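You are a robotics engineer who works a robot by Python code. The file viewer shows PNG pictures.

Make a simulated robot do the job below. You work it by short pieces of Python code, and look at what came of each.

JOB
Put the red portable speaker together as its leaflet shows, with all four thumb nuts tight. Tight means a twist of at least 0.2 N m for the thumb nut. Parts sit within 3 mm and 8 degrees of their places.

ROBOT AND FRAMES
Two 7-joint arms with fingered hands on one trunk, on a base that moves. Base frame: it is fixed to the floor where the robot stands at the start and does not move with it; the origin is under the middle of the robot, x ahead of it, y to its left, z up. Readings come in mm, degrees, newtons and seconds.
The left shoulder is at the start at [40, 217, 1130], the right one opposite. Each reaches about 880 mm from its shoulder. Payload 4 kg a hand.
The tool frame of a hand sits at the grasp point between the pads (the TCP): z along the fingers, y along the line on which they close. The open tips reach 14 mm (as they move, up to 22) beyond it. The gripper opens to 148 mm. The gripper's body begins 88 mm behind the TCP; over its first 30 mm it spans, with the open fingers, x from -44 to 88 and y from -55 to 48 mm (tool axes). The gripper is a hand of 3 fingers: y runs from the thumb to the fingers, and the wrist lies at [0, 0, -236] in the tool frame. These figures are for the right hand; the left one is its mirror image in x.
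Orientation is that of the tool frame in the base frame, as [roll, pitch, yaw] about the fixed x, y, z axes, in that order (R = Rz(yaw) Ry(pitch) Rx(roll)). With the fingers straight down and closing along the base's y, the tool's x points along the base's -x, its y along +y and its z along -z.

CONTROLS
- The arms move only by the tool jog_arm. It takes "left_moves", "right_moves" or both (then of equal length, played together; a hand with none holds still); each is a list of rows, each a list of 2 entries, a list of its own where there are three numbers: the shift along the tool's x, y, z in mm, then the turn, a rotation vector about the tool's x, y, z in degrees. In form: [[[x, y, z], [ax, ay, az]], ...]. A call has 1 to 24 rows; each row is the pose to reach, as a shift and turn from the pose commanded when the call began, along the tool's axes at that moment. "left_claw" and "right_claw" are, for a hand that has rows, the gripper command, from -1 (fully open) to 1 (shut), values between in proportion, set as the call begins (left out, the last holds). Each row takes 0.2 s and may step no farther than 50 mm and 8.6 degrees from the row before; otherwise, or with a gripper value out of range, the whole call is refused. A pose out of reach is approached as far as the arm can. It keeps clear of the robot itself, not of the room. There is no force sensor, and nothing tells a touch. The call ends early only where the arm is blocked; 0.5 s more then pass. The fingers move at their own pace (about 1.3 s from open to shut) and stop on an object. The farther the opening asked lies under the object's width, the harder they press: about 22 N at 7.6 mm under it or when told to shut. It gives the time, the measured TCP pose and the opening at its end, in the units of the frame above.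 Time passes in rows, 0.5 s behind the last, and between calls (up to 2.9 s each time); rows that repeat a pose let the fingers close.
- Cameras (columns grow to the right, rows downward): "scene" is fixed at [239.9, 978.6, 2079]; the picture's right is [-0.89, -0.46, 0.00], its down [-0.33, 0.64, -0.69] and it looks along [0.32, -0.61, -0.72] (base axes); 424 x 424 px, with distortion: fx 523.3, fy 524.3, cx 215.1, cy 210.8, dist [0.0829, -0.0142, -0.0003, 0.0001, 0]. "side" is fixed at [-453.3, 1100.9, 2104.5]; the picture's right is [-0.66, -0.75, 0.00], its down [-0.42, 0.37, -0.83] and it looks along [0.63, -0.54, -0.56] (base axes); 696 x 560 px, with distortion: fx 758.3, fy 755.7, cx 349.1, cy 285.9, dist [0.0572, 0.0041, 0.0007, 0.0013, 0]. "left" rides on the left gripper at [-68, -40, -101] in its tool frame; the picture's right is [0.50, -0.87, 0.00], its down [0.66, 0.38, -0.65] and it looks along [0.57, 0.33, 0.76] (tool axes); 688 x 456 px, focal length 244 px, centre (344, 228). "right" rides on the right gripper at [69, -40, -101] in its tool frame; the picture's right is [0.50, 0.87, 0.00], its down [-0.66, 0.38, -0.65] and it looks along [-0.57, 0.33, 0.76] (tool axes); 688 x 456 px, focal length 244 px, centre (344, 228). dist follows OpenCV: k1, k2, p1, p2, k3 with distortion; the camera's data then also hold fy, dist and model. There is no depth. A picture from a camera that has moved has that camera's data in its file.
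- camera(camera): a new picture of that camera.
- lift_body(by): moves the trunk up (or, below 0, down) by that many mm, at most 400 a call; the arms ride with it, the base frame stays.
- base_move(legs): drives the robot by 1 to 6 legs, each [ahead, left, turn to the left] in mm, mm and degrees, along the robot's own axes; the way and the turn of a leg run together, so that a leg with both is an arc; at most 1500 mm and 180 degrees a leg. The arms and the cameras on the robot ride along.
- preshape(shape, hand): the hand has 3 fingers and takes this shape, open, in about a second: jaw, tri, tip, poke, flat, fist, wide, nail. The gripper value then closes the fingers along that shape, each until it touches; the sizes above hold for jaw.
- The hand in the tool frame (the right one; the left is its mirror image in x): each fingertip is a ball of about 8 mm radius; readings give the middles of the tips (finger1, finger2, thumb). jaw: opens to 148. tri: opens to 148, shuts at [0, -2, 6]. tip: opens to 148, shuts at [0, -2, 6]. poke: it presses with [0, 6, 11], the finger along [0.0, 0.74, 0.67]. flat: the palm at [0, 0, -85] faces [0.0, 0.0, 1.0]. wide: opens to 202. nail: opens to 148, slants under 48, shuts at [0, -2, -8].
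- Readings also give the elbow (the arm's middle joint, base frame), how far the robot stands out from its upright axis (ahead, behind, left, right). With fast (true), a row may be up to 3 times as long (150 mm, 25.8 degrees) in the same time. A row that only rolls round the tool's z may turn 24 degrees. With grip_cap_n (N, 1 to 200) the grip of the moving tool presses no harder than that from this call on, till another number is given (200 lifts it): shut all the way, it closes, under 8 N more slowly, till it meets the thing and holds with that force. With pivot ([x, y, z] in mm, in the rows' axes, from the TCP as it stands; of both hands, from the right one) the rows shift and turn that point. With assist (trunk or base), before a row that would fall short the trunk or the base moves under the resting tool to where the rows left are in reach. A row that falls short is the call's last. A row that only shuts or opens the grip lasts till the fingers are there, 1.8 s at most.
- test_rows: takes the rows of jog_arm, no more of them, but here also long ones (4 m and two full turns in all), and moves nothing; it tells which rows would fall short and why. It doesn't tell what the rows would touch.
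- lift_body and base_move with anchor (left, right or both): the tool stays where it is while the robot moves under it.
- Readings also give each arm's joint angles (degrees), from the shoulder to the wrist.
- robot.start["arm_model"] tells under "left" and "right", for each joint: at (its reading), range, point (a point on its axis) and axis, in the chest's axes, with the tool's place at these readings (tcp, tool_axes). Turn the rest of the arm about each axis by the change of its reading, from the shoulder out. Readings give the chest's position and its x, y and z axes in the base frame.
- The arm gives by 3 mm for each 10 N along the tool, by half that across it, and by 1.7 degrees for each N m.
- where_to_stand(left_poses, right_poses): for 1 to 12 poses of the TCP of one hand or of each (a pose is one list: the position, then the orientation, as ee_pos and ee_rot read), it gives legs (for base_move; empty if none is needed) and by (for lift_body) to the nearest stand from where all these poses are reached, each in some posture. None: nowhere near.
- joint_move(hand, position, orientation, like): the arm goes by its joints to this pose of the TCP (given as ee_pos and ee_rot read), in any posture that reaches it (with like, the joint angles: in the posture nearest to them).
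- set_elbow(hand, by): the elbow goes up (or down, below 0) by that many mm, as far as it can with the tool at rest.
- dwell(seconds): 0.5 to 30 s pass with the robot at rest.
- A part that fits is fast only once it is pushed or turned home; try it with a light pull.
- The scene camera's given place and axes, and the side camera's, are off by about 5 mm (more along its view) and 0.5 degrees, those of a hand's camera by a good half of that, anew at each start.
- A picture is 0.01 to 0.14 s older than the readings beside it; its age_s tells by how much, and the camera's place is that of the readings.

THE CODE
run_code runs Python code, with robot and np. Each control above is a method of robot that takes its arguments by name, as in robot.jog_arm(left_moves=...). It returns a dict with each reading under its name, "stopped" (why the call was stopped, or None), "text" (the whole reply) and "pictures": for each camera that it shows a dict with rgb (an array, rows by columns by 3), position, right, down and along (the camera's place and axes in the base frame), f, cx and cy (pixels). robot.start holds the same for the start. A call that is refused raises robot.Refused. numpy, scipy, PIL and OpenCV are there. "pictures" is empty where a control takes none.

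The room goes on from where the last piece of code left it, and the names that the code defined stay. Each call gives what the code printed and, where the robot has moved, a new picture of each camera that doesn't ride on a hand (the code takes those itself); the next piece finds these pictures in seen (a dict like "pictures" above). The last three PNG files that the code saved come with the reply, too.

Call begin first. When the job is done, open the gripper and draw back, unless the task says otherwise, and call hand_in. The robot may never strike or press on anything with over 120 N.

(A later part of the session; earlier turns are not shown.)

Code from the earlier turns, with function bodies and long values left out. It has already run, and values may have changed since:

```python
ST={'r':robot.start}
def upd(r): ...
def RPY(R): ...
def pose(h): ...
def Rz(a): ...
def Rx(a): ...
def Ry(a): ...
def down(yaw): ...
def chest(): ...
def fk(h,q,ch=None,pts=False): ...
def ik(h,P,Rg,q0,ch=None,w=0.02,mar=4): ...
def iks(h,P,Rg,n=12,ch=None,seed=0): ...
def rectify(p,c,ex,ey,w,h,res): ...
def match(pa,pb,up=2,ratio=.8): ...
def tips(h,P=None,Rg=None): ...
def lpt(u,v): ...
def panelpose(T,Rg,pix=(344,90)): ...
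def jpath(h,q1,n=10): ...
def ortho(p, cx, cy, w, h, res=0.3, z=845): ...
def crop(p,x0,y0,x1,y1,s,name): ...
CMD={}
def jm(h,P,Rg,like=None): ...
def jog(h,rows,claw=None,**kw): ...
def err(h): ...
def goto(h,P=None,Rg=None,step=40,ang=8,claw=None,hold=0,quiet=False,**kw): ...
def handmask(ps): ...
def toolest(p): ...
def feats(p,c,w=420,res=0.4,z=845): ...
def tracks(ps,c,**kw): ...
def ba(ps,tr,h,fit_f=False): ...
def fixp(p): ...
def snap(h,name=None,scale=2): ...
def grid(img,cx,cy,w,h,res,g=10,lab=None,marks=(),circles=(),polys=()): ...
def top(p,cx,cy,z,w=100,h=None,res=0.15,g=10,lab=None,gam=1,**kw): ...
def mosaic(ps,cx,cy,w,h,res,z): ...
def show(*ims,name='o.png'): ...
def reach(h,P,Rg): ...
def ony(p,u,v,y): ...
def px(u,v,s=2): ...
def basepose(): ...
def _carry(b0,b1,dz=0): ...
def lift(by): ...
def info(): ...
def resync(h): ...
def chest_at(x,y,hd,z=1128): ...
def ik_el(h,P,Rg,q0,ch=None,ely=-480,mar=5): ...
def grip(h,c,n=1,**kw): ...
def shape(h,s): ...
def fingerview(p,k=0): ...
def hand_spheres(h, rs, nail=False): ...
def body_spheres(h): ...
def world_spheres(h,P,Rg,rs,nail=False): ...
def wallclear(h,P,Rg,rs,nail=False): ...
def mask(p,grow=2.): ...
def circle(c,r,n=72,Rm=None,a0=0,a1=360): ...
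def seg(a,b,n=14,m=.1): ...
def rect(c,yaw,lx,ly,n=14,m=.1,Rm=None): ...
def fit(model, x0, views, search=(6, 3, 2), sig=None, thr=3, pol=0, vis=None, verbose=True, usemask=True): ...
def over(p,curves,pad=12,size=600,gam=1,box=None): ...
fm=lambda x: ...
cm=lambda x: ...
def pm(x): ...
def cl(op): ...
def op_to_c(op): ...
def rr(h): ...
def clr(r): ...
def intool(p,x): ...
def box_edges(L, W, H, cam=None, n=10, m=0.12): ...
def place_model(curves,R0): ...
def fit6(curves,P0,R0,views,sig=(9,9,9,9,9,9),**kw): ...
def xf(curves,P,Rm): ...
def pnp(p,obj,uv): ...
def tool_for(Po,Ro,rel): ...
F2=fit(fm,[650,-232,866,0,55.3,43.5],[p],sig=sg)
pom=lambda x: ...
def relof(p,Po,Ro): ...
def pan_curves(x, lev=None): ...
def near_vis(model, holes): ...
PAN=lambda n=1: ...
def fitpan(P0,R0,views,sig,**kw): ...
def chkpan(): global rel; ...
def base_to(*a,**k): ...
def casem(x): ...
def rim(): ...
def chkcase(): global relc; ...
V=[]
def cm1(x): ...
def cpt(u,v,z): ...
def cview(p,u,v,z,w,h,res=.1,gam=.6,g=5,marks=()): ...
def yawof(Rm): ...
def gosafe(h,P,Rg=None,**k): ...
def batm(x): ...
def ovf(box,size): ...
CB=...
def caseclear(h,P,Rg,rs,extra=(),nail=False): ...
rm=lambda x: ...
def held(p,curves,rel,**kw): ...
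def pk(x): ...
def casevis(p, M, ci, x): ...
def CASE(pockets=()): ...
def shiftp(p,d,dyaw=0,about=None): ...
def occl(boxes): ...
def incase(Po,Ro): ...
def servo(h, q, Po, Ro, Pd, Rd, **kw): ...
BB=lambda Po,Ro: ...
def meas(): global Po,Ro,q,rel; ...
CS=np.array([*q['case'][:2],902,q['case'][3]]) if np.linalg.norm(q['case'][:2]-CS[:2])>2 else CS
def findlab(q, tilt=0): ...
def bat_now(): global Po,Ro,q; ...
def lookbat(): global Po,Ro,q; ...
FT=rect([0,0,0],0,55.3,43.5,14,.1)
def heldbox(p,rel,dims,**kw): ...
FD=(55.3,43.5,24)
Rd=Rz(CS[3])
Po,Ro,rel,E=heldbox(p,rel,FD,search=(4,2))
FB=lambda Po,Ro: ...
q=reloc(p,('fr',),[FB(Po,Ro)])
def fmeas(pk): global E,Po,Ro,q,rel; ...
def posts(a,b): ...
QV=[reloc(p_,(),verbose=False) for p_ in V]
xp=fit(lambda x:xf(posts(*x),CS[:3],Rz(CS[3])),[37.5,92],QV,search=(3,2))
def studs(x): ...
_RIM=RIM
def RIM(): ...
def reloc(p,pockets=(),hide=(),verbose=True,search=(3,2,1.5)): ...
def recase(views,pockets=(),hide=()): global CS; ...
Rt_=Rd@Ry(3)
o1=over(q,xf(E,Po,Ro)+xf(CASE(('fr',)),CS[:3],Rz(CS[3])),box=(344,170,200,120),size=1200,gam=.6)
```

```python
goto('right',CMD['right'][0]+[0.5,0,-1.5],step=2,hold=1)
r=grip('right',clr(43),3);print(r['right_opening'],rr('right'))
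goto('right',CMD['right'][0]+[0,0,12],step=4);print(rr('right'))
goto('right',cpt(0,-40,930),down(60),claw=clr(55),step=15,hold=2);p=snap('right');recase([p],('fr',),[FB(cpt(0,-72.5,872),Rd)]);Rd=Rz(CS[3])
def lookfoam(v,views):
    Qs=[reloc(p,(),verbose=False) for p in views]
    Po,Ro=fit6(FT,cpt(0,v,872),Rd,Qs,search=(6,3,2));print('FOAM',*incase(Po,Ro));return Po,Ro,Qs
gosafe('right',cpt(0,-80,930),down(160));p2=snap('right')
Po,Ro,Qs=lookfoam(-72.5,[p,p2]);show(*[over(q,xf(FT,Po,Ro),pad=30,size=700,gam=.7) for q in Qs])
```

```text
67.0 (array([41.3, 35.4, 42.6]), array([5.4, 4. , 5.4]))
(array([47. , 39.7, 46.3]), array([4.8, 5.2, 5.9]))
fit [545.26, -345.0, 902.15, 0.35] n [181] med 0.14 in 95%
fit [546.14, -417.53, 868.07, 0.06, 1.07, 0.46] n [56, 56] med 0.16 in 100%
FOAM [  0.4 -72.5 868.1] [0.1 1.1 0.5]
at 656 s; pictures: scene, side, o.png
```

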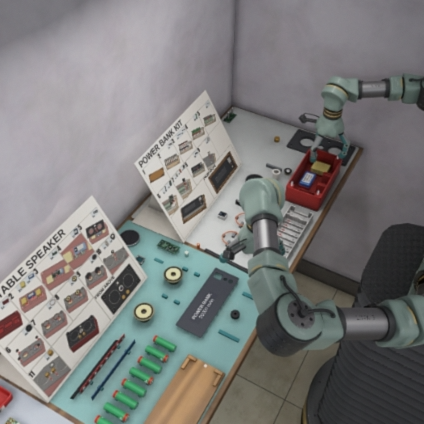

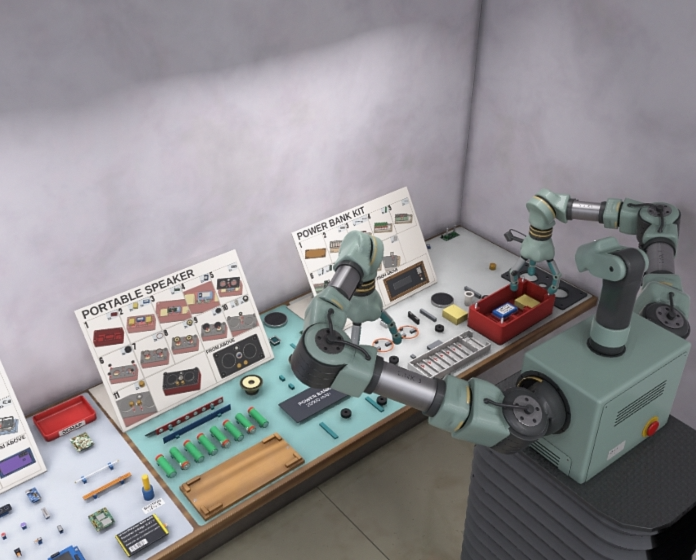

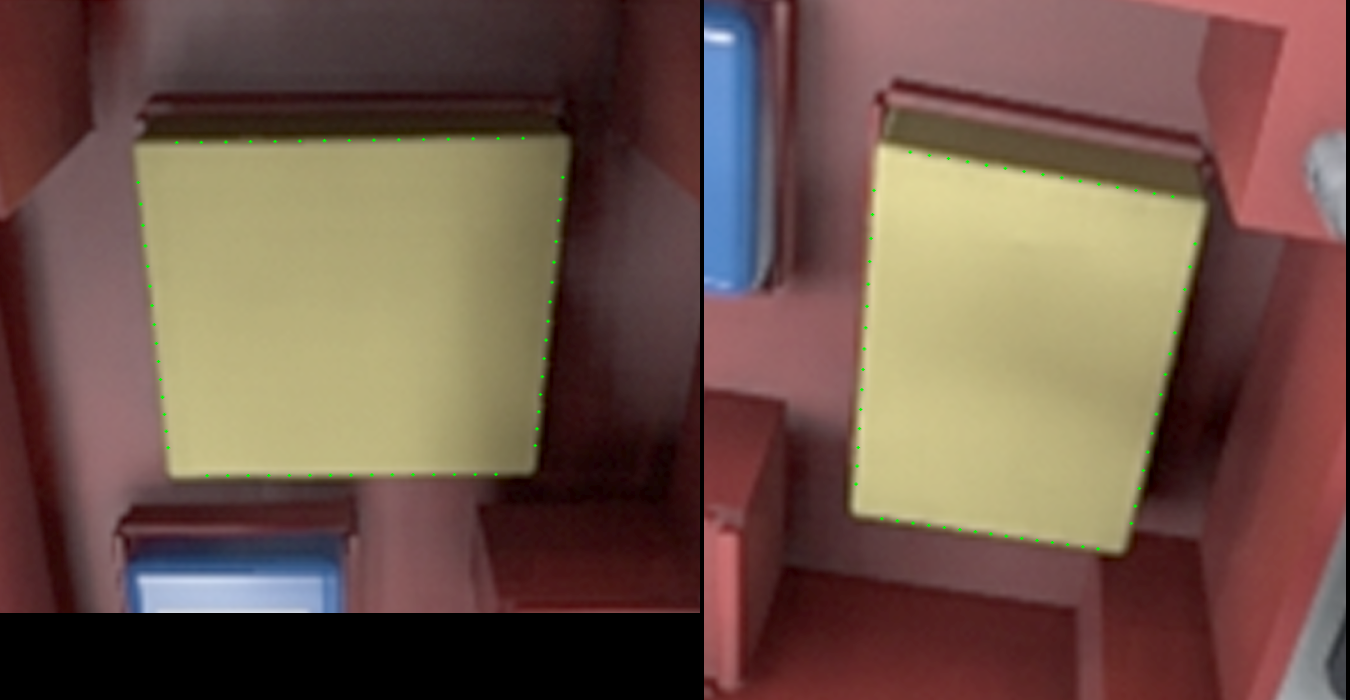

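```python
CB.append((-28,28,-95,-50,846,870,'foam'))
gosafe('right',[600,-300,960],down(90),claw=clr(42))
Rg=down(90);gosafe('right',[655,-232,925],Rg,hold=1);p=snap('right')
def findfoam(p,x0):
    im=p['rgb'].astype(int);m=((im[...,0]-im[...,2]>30)&(im[...,1]-im[...,2]>28)&(np.abs(im[...,0]-im[...,1])<25)).astype(np.uint8)
    return fit(lambda x:xf(FT,x[:3],Rz(x[3])),x0,[p],sig=[9,9,.01,9],search=(4,3,2))
F2[:4]=findfoam(p,[648.5,-232,865.5,-.4]);o1=over(p,xf(FT,F2[:3],Rz(F2[3])),pad=40,size=600)
Rg=down(90+F2[3]);P=np.array([F2[0]+6,F2[1],864.]);print(caseclear('right',P,Rg,42))
goto('right',P+[0,0,20],Rg,step=15);goto('right',P,step=6)
r=grip('right',cl(44),5,grip_cap_n=6);print(r['right_opening'],r['right_fingertips'])
goto('right',P+[0,0,12],step=6,hold=1);p=snap('right')
Po=F2[:3]+[0,0,12];Ro=Rz(F2[3]);Po,Ro,rel,E=heldbox(p,relof(p,Po,Ro),FD,search=(8,4,2));print(Po,RPY(Ro),rel[0])
show(o1,over(p,xf(E,Po,Ro),pad=40,size=600))
```

```text
fit [649.57, -231.75, 865.5, -0.31] n [56] med 0.17 in 100%
{'wall_u': 11.0, 'wall_v': 37.5, 'ped': 97.6, 'post': 24.7, 'stud': 36.2, 'floor': 23.9, 'bat': 52.1, 'foam': 99}
45.8 [[28.0, 15.1, 6.9], [-28.0, 15.0, 6.4], [-0.5, -27.7, 5.5]]
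fit [649.93, -231.6, 876.25, -0.62, -0.3, 0.5] n [38] med 0.08 in 100%
[ 649.9 -231.6  876.2] [-0.6 -0.3  0.2] [-0.1  5.9 -0.7]
at 667 s; pictures: scene, side, o.png
```

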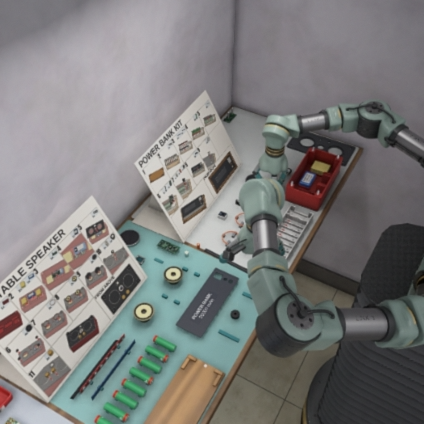

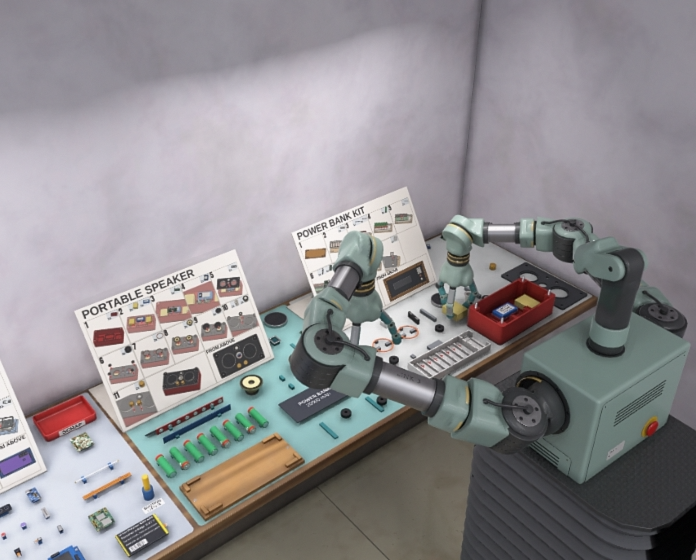

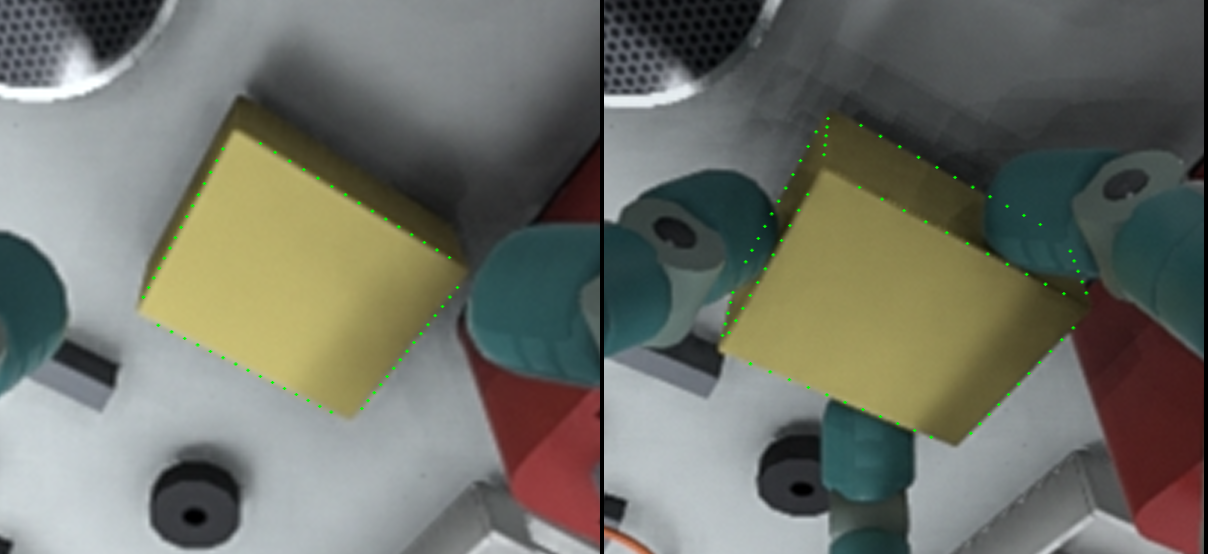

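```python
goto('right',CMD['right'][0]+[0,0,65],step=20);gosafe('right',[610,-400,950],down(90));base_to(115,0,-1)
P,Rg=tool_for([690,-445,865.7],Rz(0),rel)
gosafe('right',P+[0,0,40],Rg);goto('right',P+[0,0,5],step=15);goto('right',P,step=2,hold=1)
grip('right',clr(46),3);goto('right',P+[0,0,40],step=12)
Rg=down(60);P=np.array([690,-421,868.]);gosafe('right',P+[0,0,45],Rg,claw=clr(60),hold=2);p=snap('right')
F2[:4]=findfoam(p,[690,-445,865.5,0]);o1=over(p,xf(FT,F2[:3],Rz(F2[3])),pad=40,size=600)
Rg=down(60+F2[3]);P=np.array([F2[0],F2[1],868.7])+Rz(F2[3])@[0,24,0]
goto('right',P+[0,0,15],Rg,claw=clr(48),step=15,hold=2);goto('right',P,step=5)
r=grip('right',cl(52),5,grip_cap_n=5);print(r['right_opening'],r['right_fingertips'])
goto('right',P+[0,0,12],step=5,hold=1);p=snap('right')
Po=F2[:3]+[0,2,10];Ro=Rz(F2[3]);Po,Ro,rel,E=heldbox(p,relof(p,Po,Ro),FD,search=(10,6,3,2));print(Po,RPY(Ro),rel[0])
show(o1,over(p,xf(E,Po,Ro),pad=40,size=600))
```

```text
base [112.1  -4.6  -0.8] out [648.0, 276.0, 543.0, 535.0] err [1.9 3.8 0.7] [0.8 2.1 1.7]
fit [688.17, -445.65, 865.5, 0.29] n [56] med 0.24 in 100%
58.5 [[32.6, 20.8, 6.0], [-25.4, 15.4, 4.0], [-0.3, -38.2, 5.2]]
fit [688.04, -442.74, 876.1, -0.15, 0.29, -0.94] n [46] med 0.24 in 96%
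[ 688.  -442.7  876.1] [-0.2  0.3 -0.6] [ 18.8 -10.3   4.1]
at 688 s; pictures: scene, side, o.png
```

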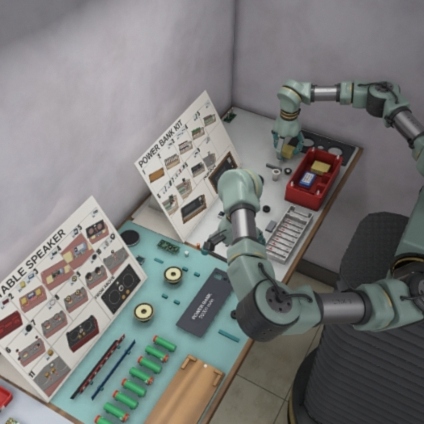

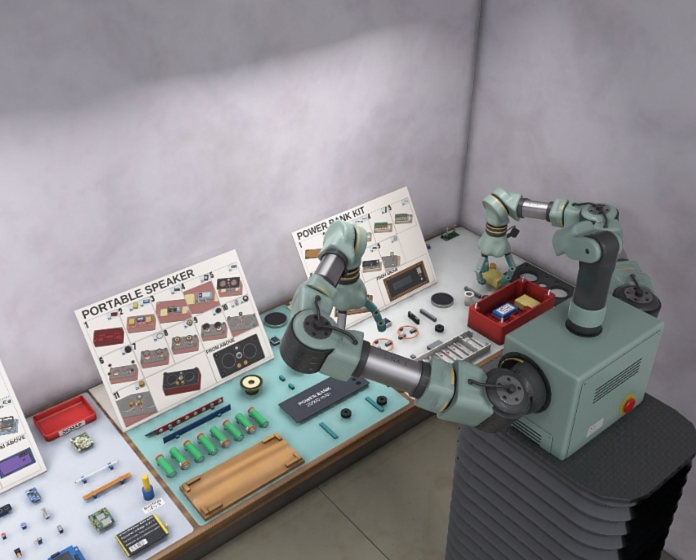

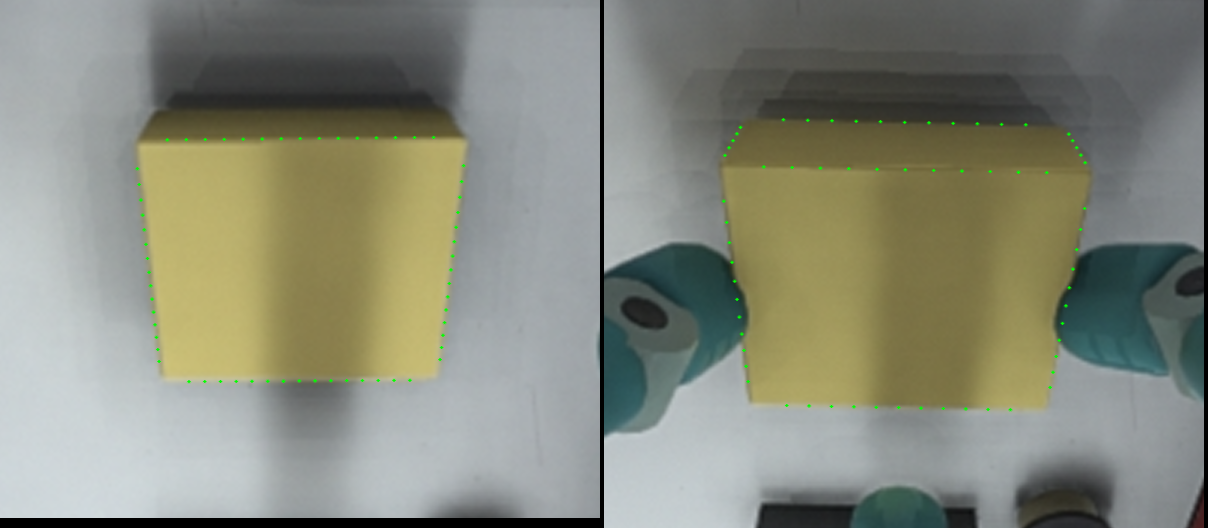

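```python
goto('right',CMD['right'][0]+[0,0,78],step=15)
gosafe('right',[630,-350,958],down(150),step=25);base_to(55,25,-1)
Rd=Rz(CS[3]+180);P,Rg=tool_for(cpt(0,72.5,876),Rd,rel);print(P,caseclear('right',P,Rg,38.5),caseclear('right',P,Rg,44))
gosafe('right',P+[0,0,66],Rg,step=25);fmeas('fl')
for z in (905,882,879):
    servo('right',q,Po,Ro,cpt(0,72.5,z),Rd,step=8,hold=1);fmeas('fl')
print(err('right')[0])
show(over(q,xf(E,Po,Ro)+xf(CASE(('fl',)),CS[:3],Rz(CS[3])),box=(344,170,200,120),size=1000,gam=.6))
```

```text
base [58.1 28.  -0.7] out [632.0, 276.0, 543.0, 560.0] err [-1.9 -1.8 -0.3] [-1.  -3.2 -0.3]
[ 544.9 -294.   880.1] {'wall_u': 3.1, 'wall_v': 24.2, 'ped': 16.5, 'post': 6.0, 'stud': 6.8, 'floor': 19.9, 'bat': 2.4, 'foam': 52.1} {'wall_u': 0.9, 'wall_v': 22.7, 'ped': 19.2, 'post': 4.5, 'stud': 6.0, 'floor': 19.8, 'bat': 2.4, 'foam': 47.8}
[-1.26, 74.17, 946.48] [  -3.4    8.5 -173.6] bottom [  2.1  76.  922.8] rel [ 19.5 -12.3  -1.1] case [ 545.4 -345.5  902.5]
[-0.39, 73.71, 904.0] [  -0.2    3.5 -179.9] bottom [  1.1  73.8 880. ] rel [ 19.2 -12.4   1.1] case [ 545.  -345.7  902. ]
[0.63, 77.01, 885.37] [   0.5    2.1 -178.3] bottom [  1.5  76.8 861.4] rel [ 22.9 -15.7  -4.2] case [ 544.8 -345.4  904. ]
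goto err [-0.3  2.9  3. ] [ 0.3 -0.7  0.7]
[3.27, 76.99, 886.24] [  -3.8   -4.1 -179.9] bottom [  1.6  78.6 862.3] rel [ 26.2 -13.   -8.1] case [ 545.1 -346.   901.7]
[-0.3  2.9  3. ]
at 704 s; pictures: scene, side, o.png
```

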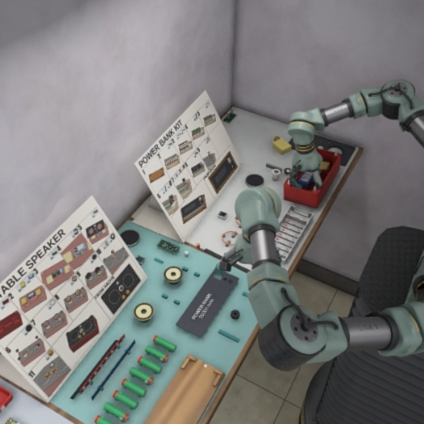

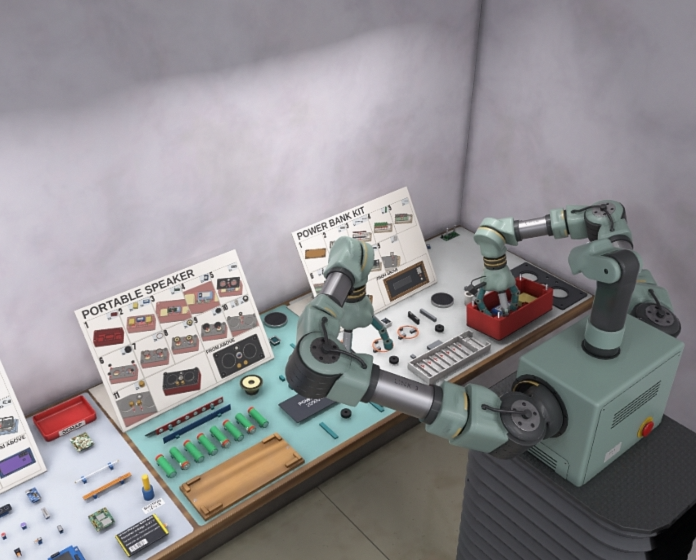

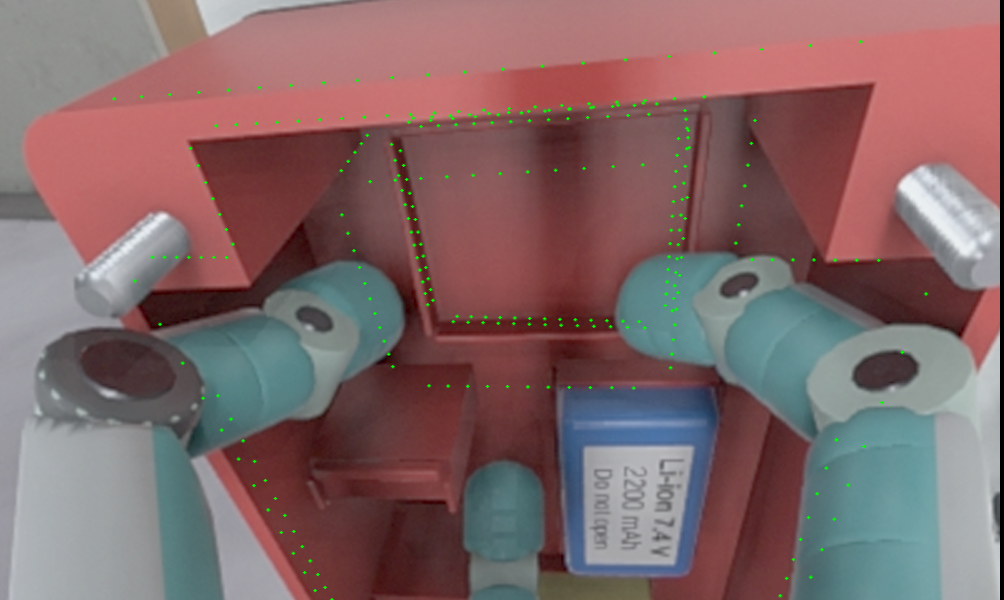

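```python
print(ST['r']['right_opening'],rr('right'),RPY(CMD['right'][1]))
goto('right',CMD['right'][0]+[0,0,10],step=4,quiet=True);goto('right',CMD['right'][0]+[0,0,60],step=15,quiet=True)
gosafe('right',cpt(0,10,950),down(150),claw=clr(70),hold=2);pa=snap('right')
gosafe('right',[625,-400,960],down(20));pb=snap('right')
recase([pa],('fl',))
show(top(pb,700,-450,865,200,160,0.25,10,50),over(pa,xf(CASE(('fl',)),CS[:3],Rz(CS[3])),box=(344,170,344,170),size=1000,gam=.8))
```

```text
51.8 (array([35.9, 33.2, 33.7]), array([6.1, 6.6, 6.2])) [-169.9   10.9   54.2]
fit [544.79, -345.41, 901.82, 1.06] n [99] med 0.48 in 70%
at 714 s; pictures: scene, side, o.png
```

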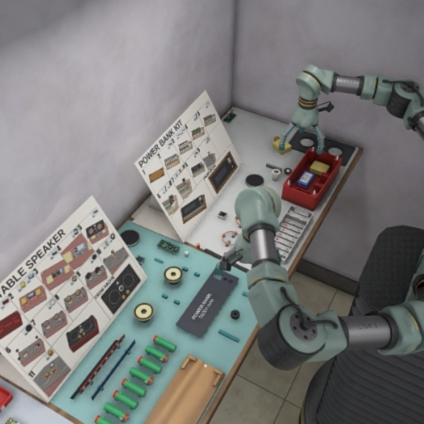

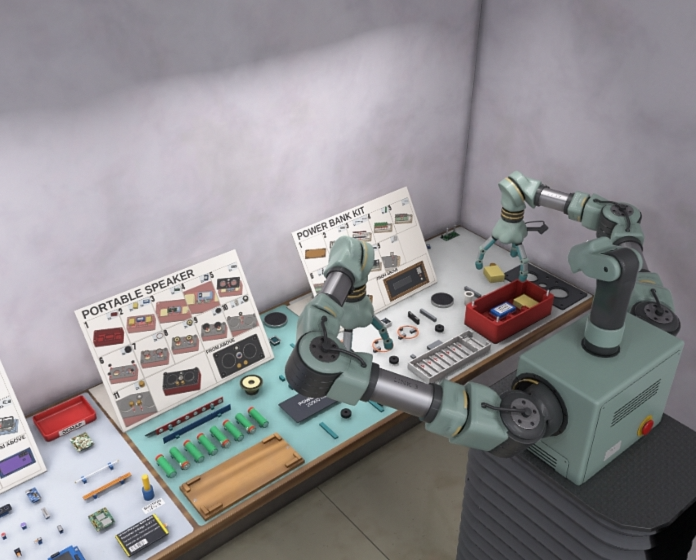

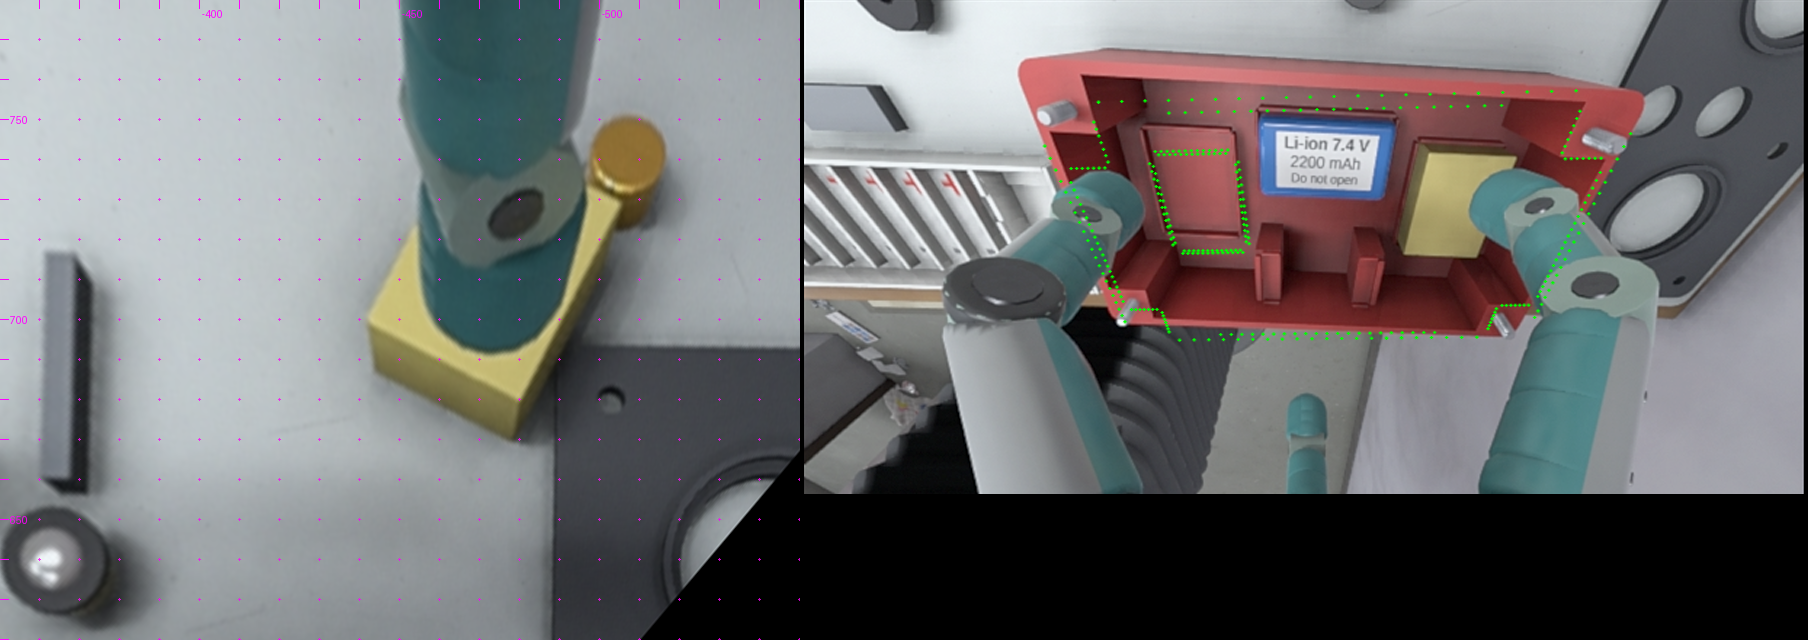

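```python
import io,contextlib
_fit=fit;FQ={}
def fit(*a,verbose=True,**k):
    b=io.StringIO()
    with contextlib.redirect_stdout(b): x=_fit(*a,verbose=True,**k)
    t=b.getvalue();FQ['in']=float(t.split(' in ')[-1].strip().rstrip('%'));FQ['med']=float(t.split('med ')[1].split()[0]);FQ['txt']=t.strip()
    if verbose: print(t.strip())
    return x
def good(lim=85):
    if FQ['in']<lim: raise RuntimeError('poor fit '+FQ['txt'])
def holding(op,tol=3):
    o=ST['r']['right_opening']
    if abs(o-op)>tol: raise RuntimeError('grip changed %s -> %s'%(op,o))
CS=np.array([553.,-343,902,-1.5])
x=fit(rm,CS,[pa],sig=[9,9,.5,3],search=(10,6,3));CS=np.array([x[0],x[1],902,x[3]]);recase([pa],('fl',))
gosafe('right',[620,-380,950],down(60));base_to(130,-5,-1)
gosafe('right',[722,-450,915],down(35),claw=clr(60),hold=2);p=snap('right')
F2[:4]=fit(lambda x:xf(FT,x[:3],Rz(x[3])),[715,-472,865.5,-28],[p],sig=[9,9,.01,9],search=(10,6,3,2))
show(over(p,xf(FT,F2[:3],Rz(F2[3])),pad=60,size=700),over(pa,xf(CASE(('fl',)),CS[:3],Rz(CS[3])),box=(344,140,240,120),size=1000,gam=.8))
```

```text
fit [551.42, -342.79, 901.95, -2.64] n [153] med 0.13 in 99%
fit [551.4, -342.78, 901.99, -2.61] n [237] med 0.16 in 99%
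base [128.3  -6.   -0.9] out [647.0, 276.0, 544.0, 544.0] err [0.7 4.7 0.3] [ 3.8  3.4 -0.3]
fit [714.7, -474.34, 865.5, -26.99] n [56] med 0.17 in 100%
at 720 s; pictures: scene, side, o.png
```

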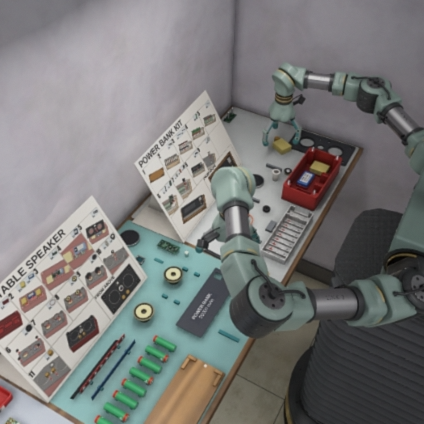

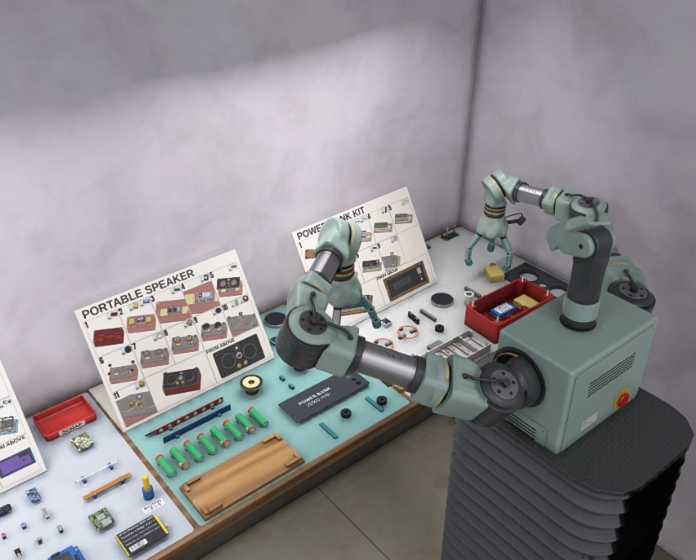

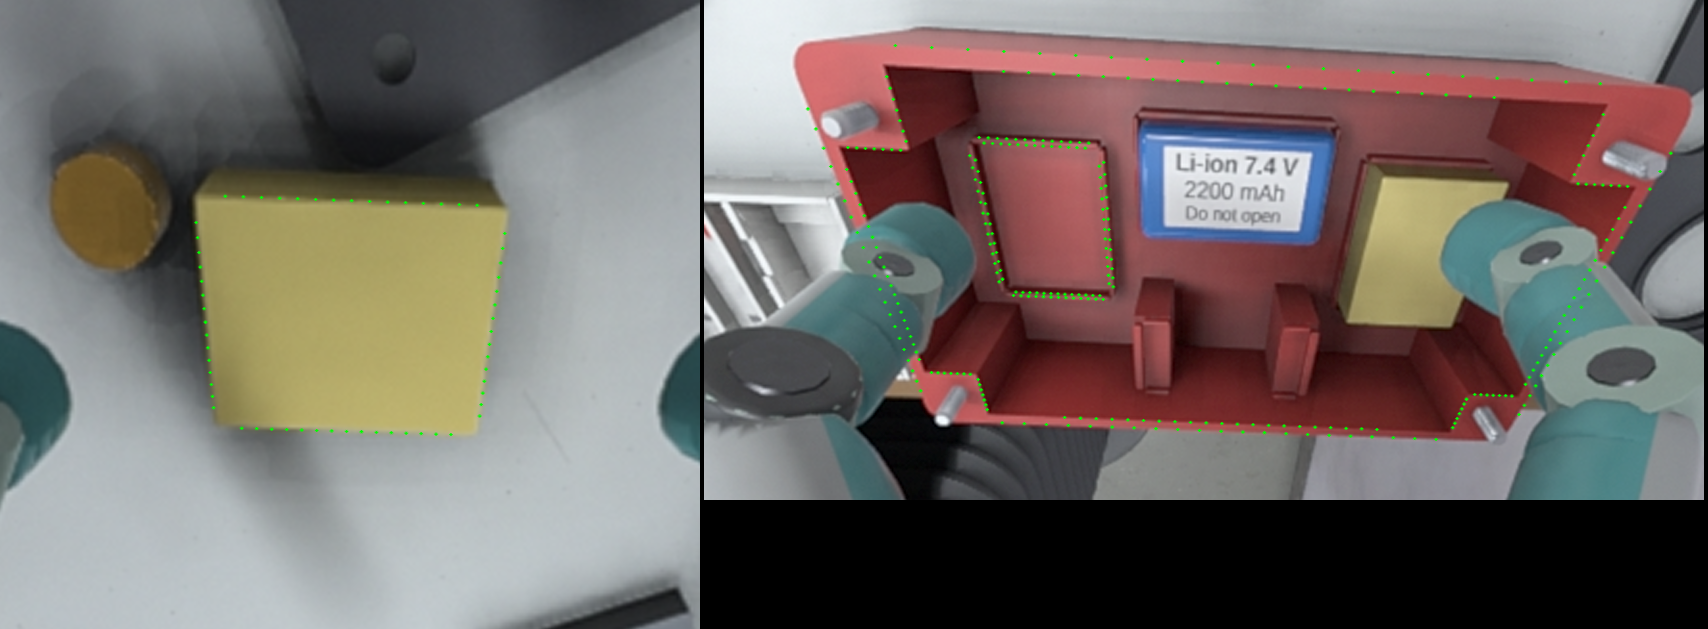

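```python
Rg=down(60+F2[3]);P=np.array([F2[0],F2[1],866.])+Rz(F2[3])@[-1,27,0]
goto('right',P+[0,0,20],Rg,claw=clr(45.5),step=15,hold=3);print(tips('right',P,Rg));goto('right',P,step=4)
r=grip('right',cl(52),5,grip_cap_n=6);print(r['right_opening'],r['right_fingertips']);OP=r['right_opening']
goto('right',P+[0,0,8],step=4,hold=1);p=snap('right')
Po=F2[:3]+[0,2,8];Ro=Rz(F2[3]);Po,Ro,rel,E=heldbox(p,relof(p,Po,Ro),FD,search=(10,6,3,2));print(Po,RPY(Ro),rel[0])
upd(robot.dwell(seconds=4));p=snap('right');Po,Ro,rel,E=heldbox(p,rel,FD,search=(4,2));print(Po,RPY(Ro),rel[0],ST['r']['right_opening'])
show(over(p,xf(E,Po,Ro),pad=40,size=600))
```

```text
[[ 680.7 -451.5  860.1]
 [ 747.6 -409.8  860.1]
 [ 750.3 -488.2  859.9]]
56.3 [[31.7, 22.1, 6.6], [-23.3, 13.5, 4.6], [-0.1, -38.2, 6.3]]
fit [714.98, -470.39, 872.86, -0.3, 0.38, -1.59] n [46] med 0.19 in 93%
[ 715.  -470.4  872.9] [ -0.4   0.2 -28.6] [ 21.  -11.    0.9]
fit [714.88, -471.16, 872.87, -0.62, 0.11, 1.64] n [46] med 0.15 in 98%
[ 714.9 -471.2  872.9] [ -1.    0.  -26.9] [ 21.6 -11.7   0.9] 56.6
at 730 s; pictures: scene, side, o.png
```

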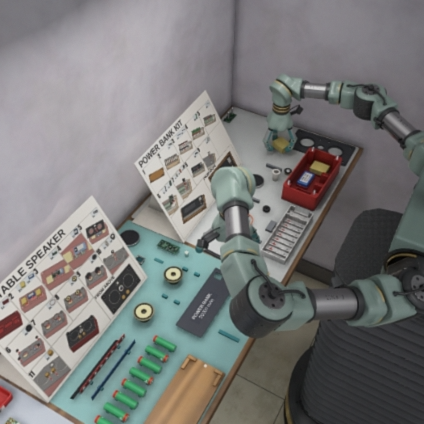

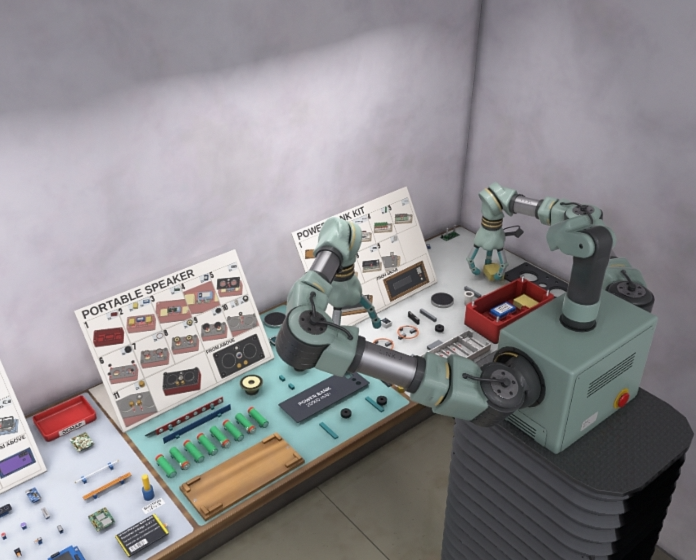

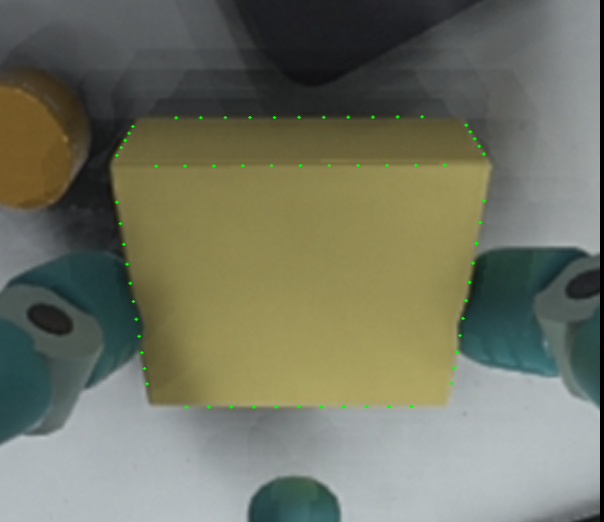

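```python
for i in range(3):
    upd(robot.dwell(seconds=4));p=snap('right');Po,Ro,rel,E=heldbox(p,rel,FD,search=(4,2),verbose=False);print(Po,RPY(Ro),rel[0],ST['r']['right_opening'],ST['r']['right_fingertips'],FQ['in'])
```

```text
[ 714.7 -471.4  872.8] [  0.3  -0.  -27.1] [ 21.8 -11.7   0.9] 56.6 [[32.9, 20.0, 6.0], [-23.3, 13.5, 4.6], [-0.1, -38.2, 6.3]] 89.0
[ 714.7 -471.4  872.8] [  0.3  -0.1 -27.2] [ 21.8 -11.7   1. ] 56.6 [[32.9, 20.0, 6.0], [-23.3, 13.5, 4.6], [-0.1, -38.2, 6.3]] 89.0
[ 714.7 -471.4  872.8] [  0.3  -0.1 -27.2] [ 21.8 -11.7   1. ] 56.6 [[32.9, 20.0, 6.0], [-23.3, 13.5, 4.6], [-0.1, -38.2, 6.3]] 89.0
at 742 s; pictures: scene, side
```

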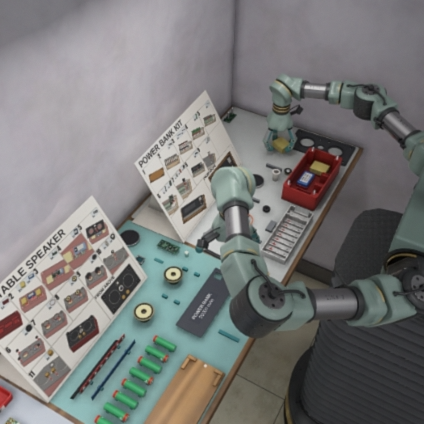

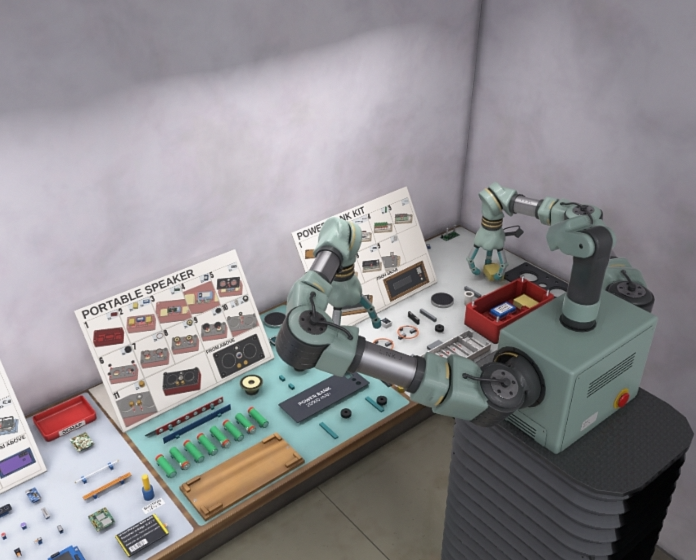

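```python
_fmeas=fmeas
def fmeas(pk):
    holding(OP);r0=rel[0].copy();_fmeas(pk);good(80)
    if np.linalg.norm(rel[0]-r0)>2.5: raise RuntimeError('slipped')
gosafe('right',[690,-425,885],down(120),step=15);holding(OP)
goto('right',[680,-410,950],down(150),step=12);holding(OP)
gosafe('right',[630,-350,950],down(150),step=20);base_to(55,25,-1);holding(OP)
Rd=Rz(CS[3]+180);P,Rg=tool_for(cpt(0,72.5,878),Rd,rel);print(P,caseclear('right',P,Rg,38.5),caseclear('right',P,Rg,44))
gosafe('right',P+[0,0,66],Rg,step=20);fmeas('fl')
for z in (905,884,880):
    servo('right',q,Po,Ro,cpt(0,72.5,z),Rd,step=8,hold=1);fmeas('fl')
print(err('right')[0])
show(over(q,xf(E,Po,Ro)+xf(CASE(('fl',)),CS[:3],Rz(CS[3])),box=(344,170,200,120),size=1000,gam=.6))
```

```text
base [54.8 27.4 -0.9] out [615.0, 276.0, 545.0, 570.0] err [-0.2 -2.  -1. ] [-0.3 -2.4 -2. ]
[ 552.8 -295.1  878.7] {'wall_u': 2.0, 'wall_v': 28.2, 'ped': 16.8, 'post': 9.9, 'stud': 11.2, 'floor': 18.4, 'bat': 0.9, 'foam': 48.3} {'wall_u': -0.3, 'wall_v': 26.9, 'ped': 20.0, 'post': 8.4, 'stud': 10.2, 'floor': 18.4, 'bat': 0.8, 'foam': 44.0}
[0.21, 73.14, 944.66] [  0.8  -0.3 179.6] bottom [  0.1  72.8 920.7] rel [ 22.1 -11.6   0.4] case [ 551.6 -342.7  902. ]
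[0.3, 72.06, 904.35] [ -0.1   0.2 179.9] bottom [  0.4  72.1 880.3] rel [ 22.  -11.6   0.6] case [ 551.  -343.1  901.9]
[-0.52, 72.94, 884.29] [ -0.6   0.1 179.9] bottom [ -0.5  73.2 860.3] rel [ 21.9 -11.5   0.5] case [ 551.3 -343.1  902.5]
[-0.25, 72.48, 880.82] [  -0.2   -0.1 -179.6] bottom [ -0.3  72.6 856.8] rel [ 21.9 -12.    0.4] case [ 550.9 -342.9  901.8]
[-1.5  0.2  0.9]
at 757 s; pictures: scene, side, o.png
```

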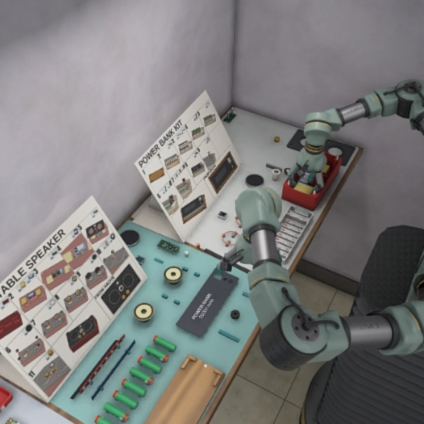

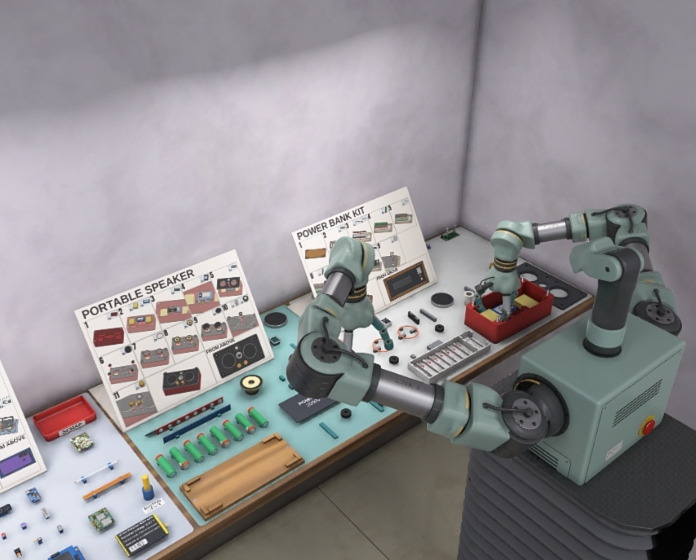

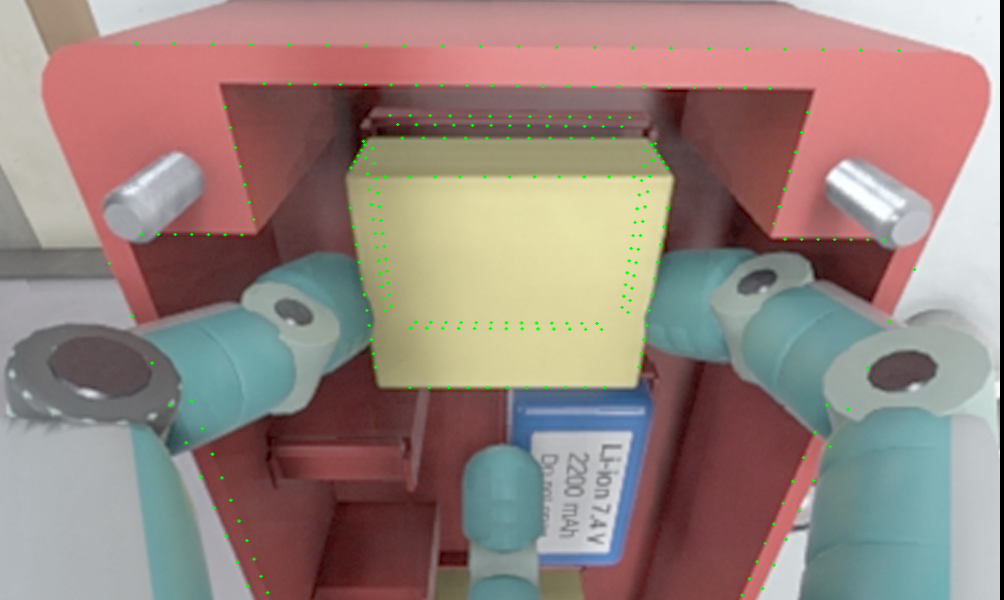

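```python
goto('right',CMD['right'][0]+[0,0,-1.5],step=2,hold=1);fmeas('fl')
r=grip('right',clr(43),3);print(r['right_opening'],rr('right'))
goto('right',CMD['right'][0]+[0,0,12],step=4);print(rr('right'))
goto('right',cpt(0,40,930),down(235),claw=clr(55),step=15,hold=2);p=snap('right');recase([p],(),[FB(cpt(0,72.5,872),Rd)]);Rd=Rz(CS[3])
gosafe('right',cpt(0,70,930),down(140));p2=snap('right')
Po,Ro,Qs=lookfoam(72.5,[p,p2]);show(*[over(q,xf(FT,Po,Ro),pad=40,size=600,gam=.7) for q in Qs])
```

```text
[-0.23, 72.44, 880.32] [  -0.4    0.  -179.4] bottom [ -0.2  72.6 856.3] rel [ 21.9 -12.1   0.4] case [ 551.1 -343.   901.5]
69.8 (array([41.9, 42.1, 43.1]), array([6.5, 5.4, 4.9]))
(array([40. , 35.9, 38.9]), array([5. , 5.8, 4.7]))
fit [551.41, -341.18, 906.68, -2.97] n [130] med 0.37 in 89%
fit [554.66, -268.67, 872.46, 0.83, 9.44, -0.04] n [56, 56] med 0.17 in 100%
FOAM [ -0.5  72.6 872.5] [ 0.3  9.5 -0. ]
at 765 s; pictures: scene, side, o.png
```

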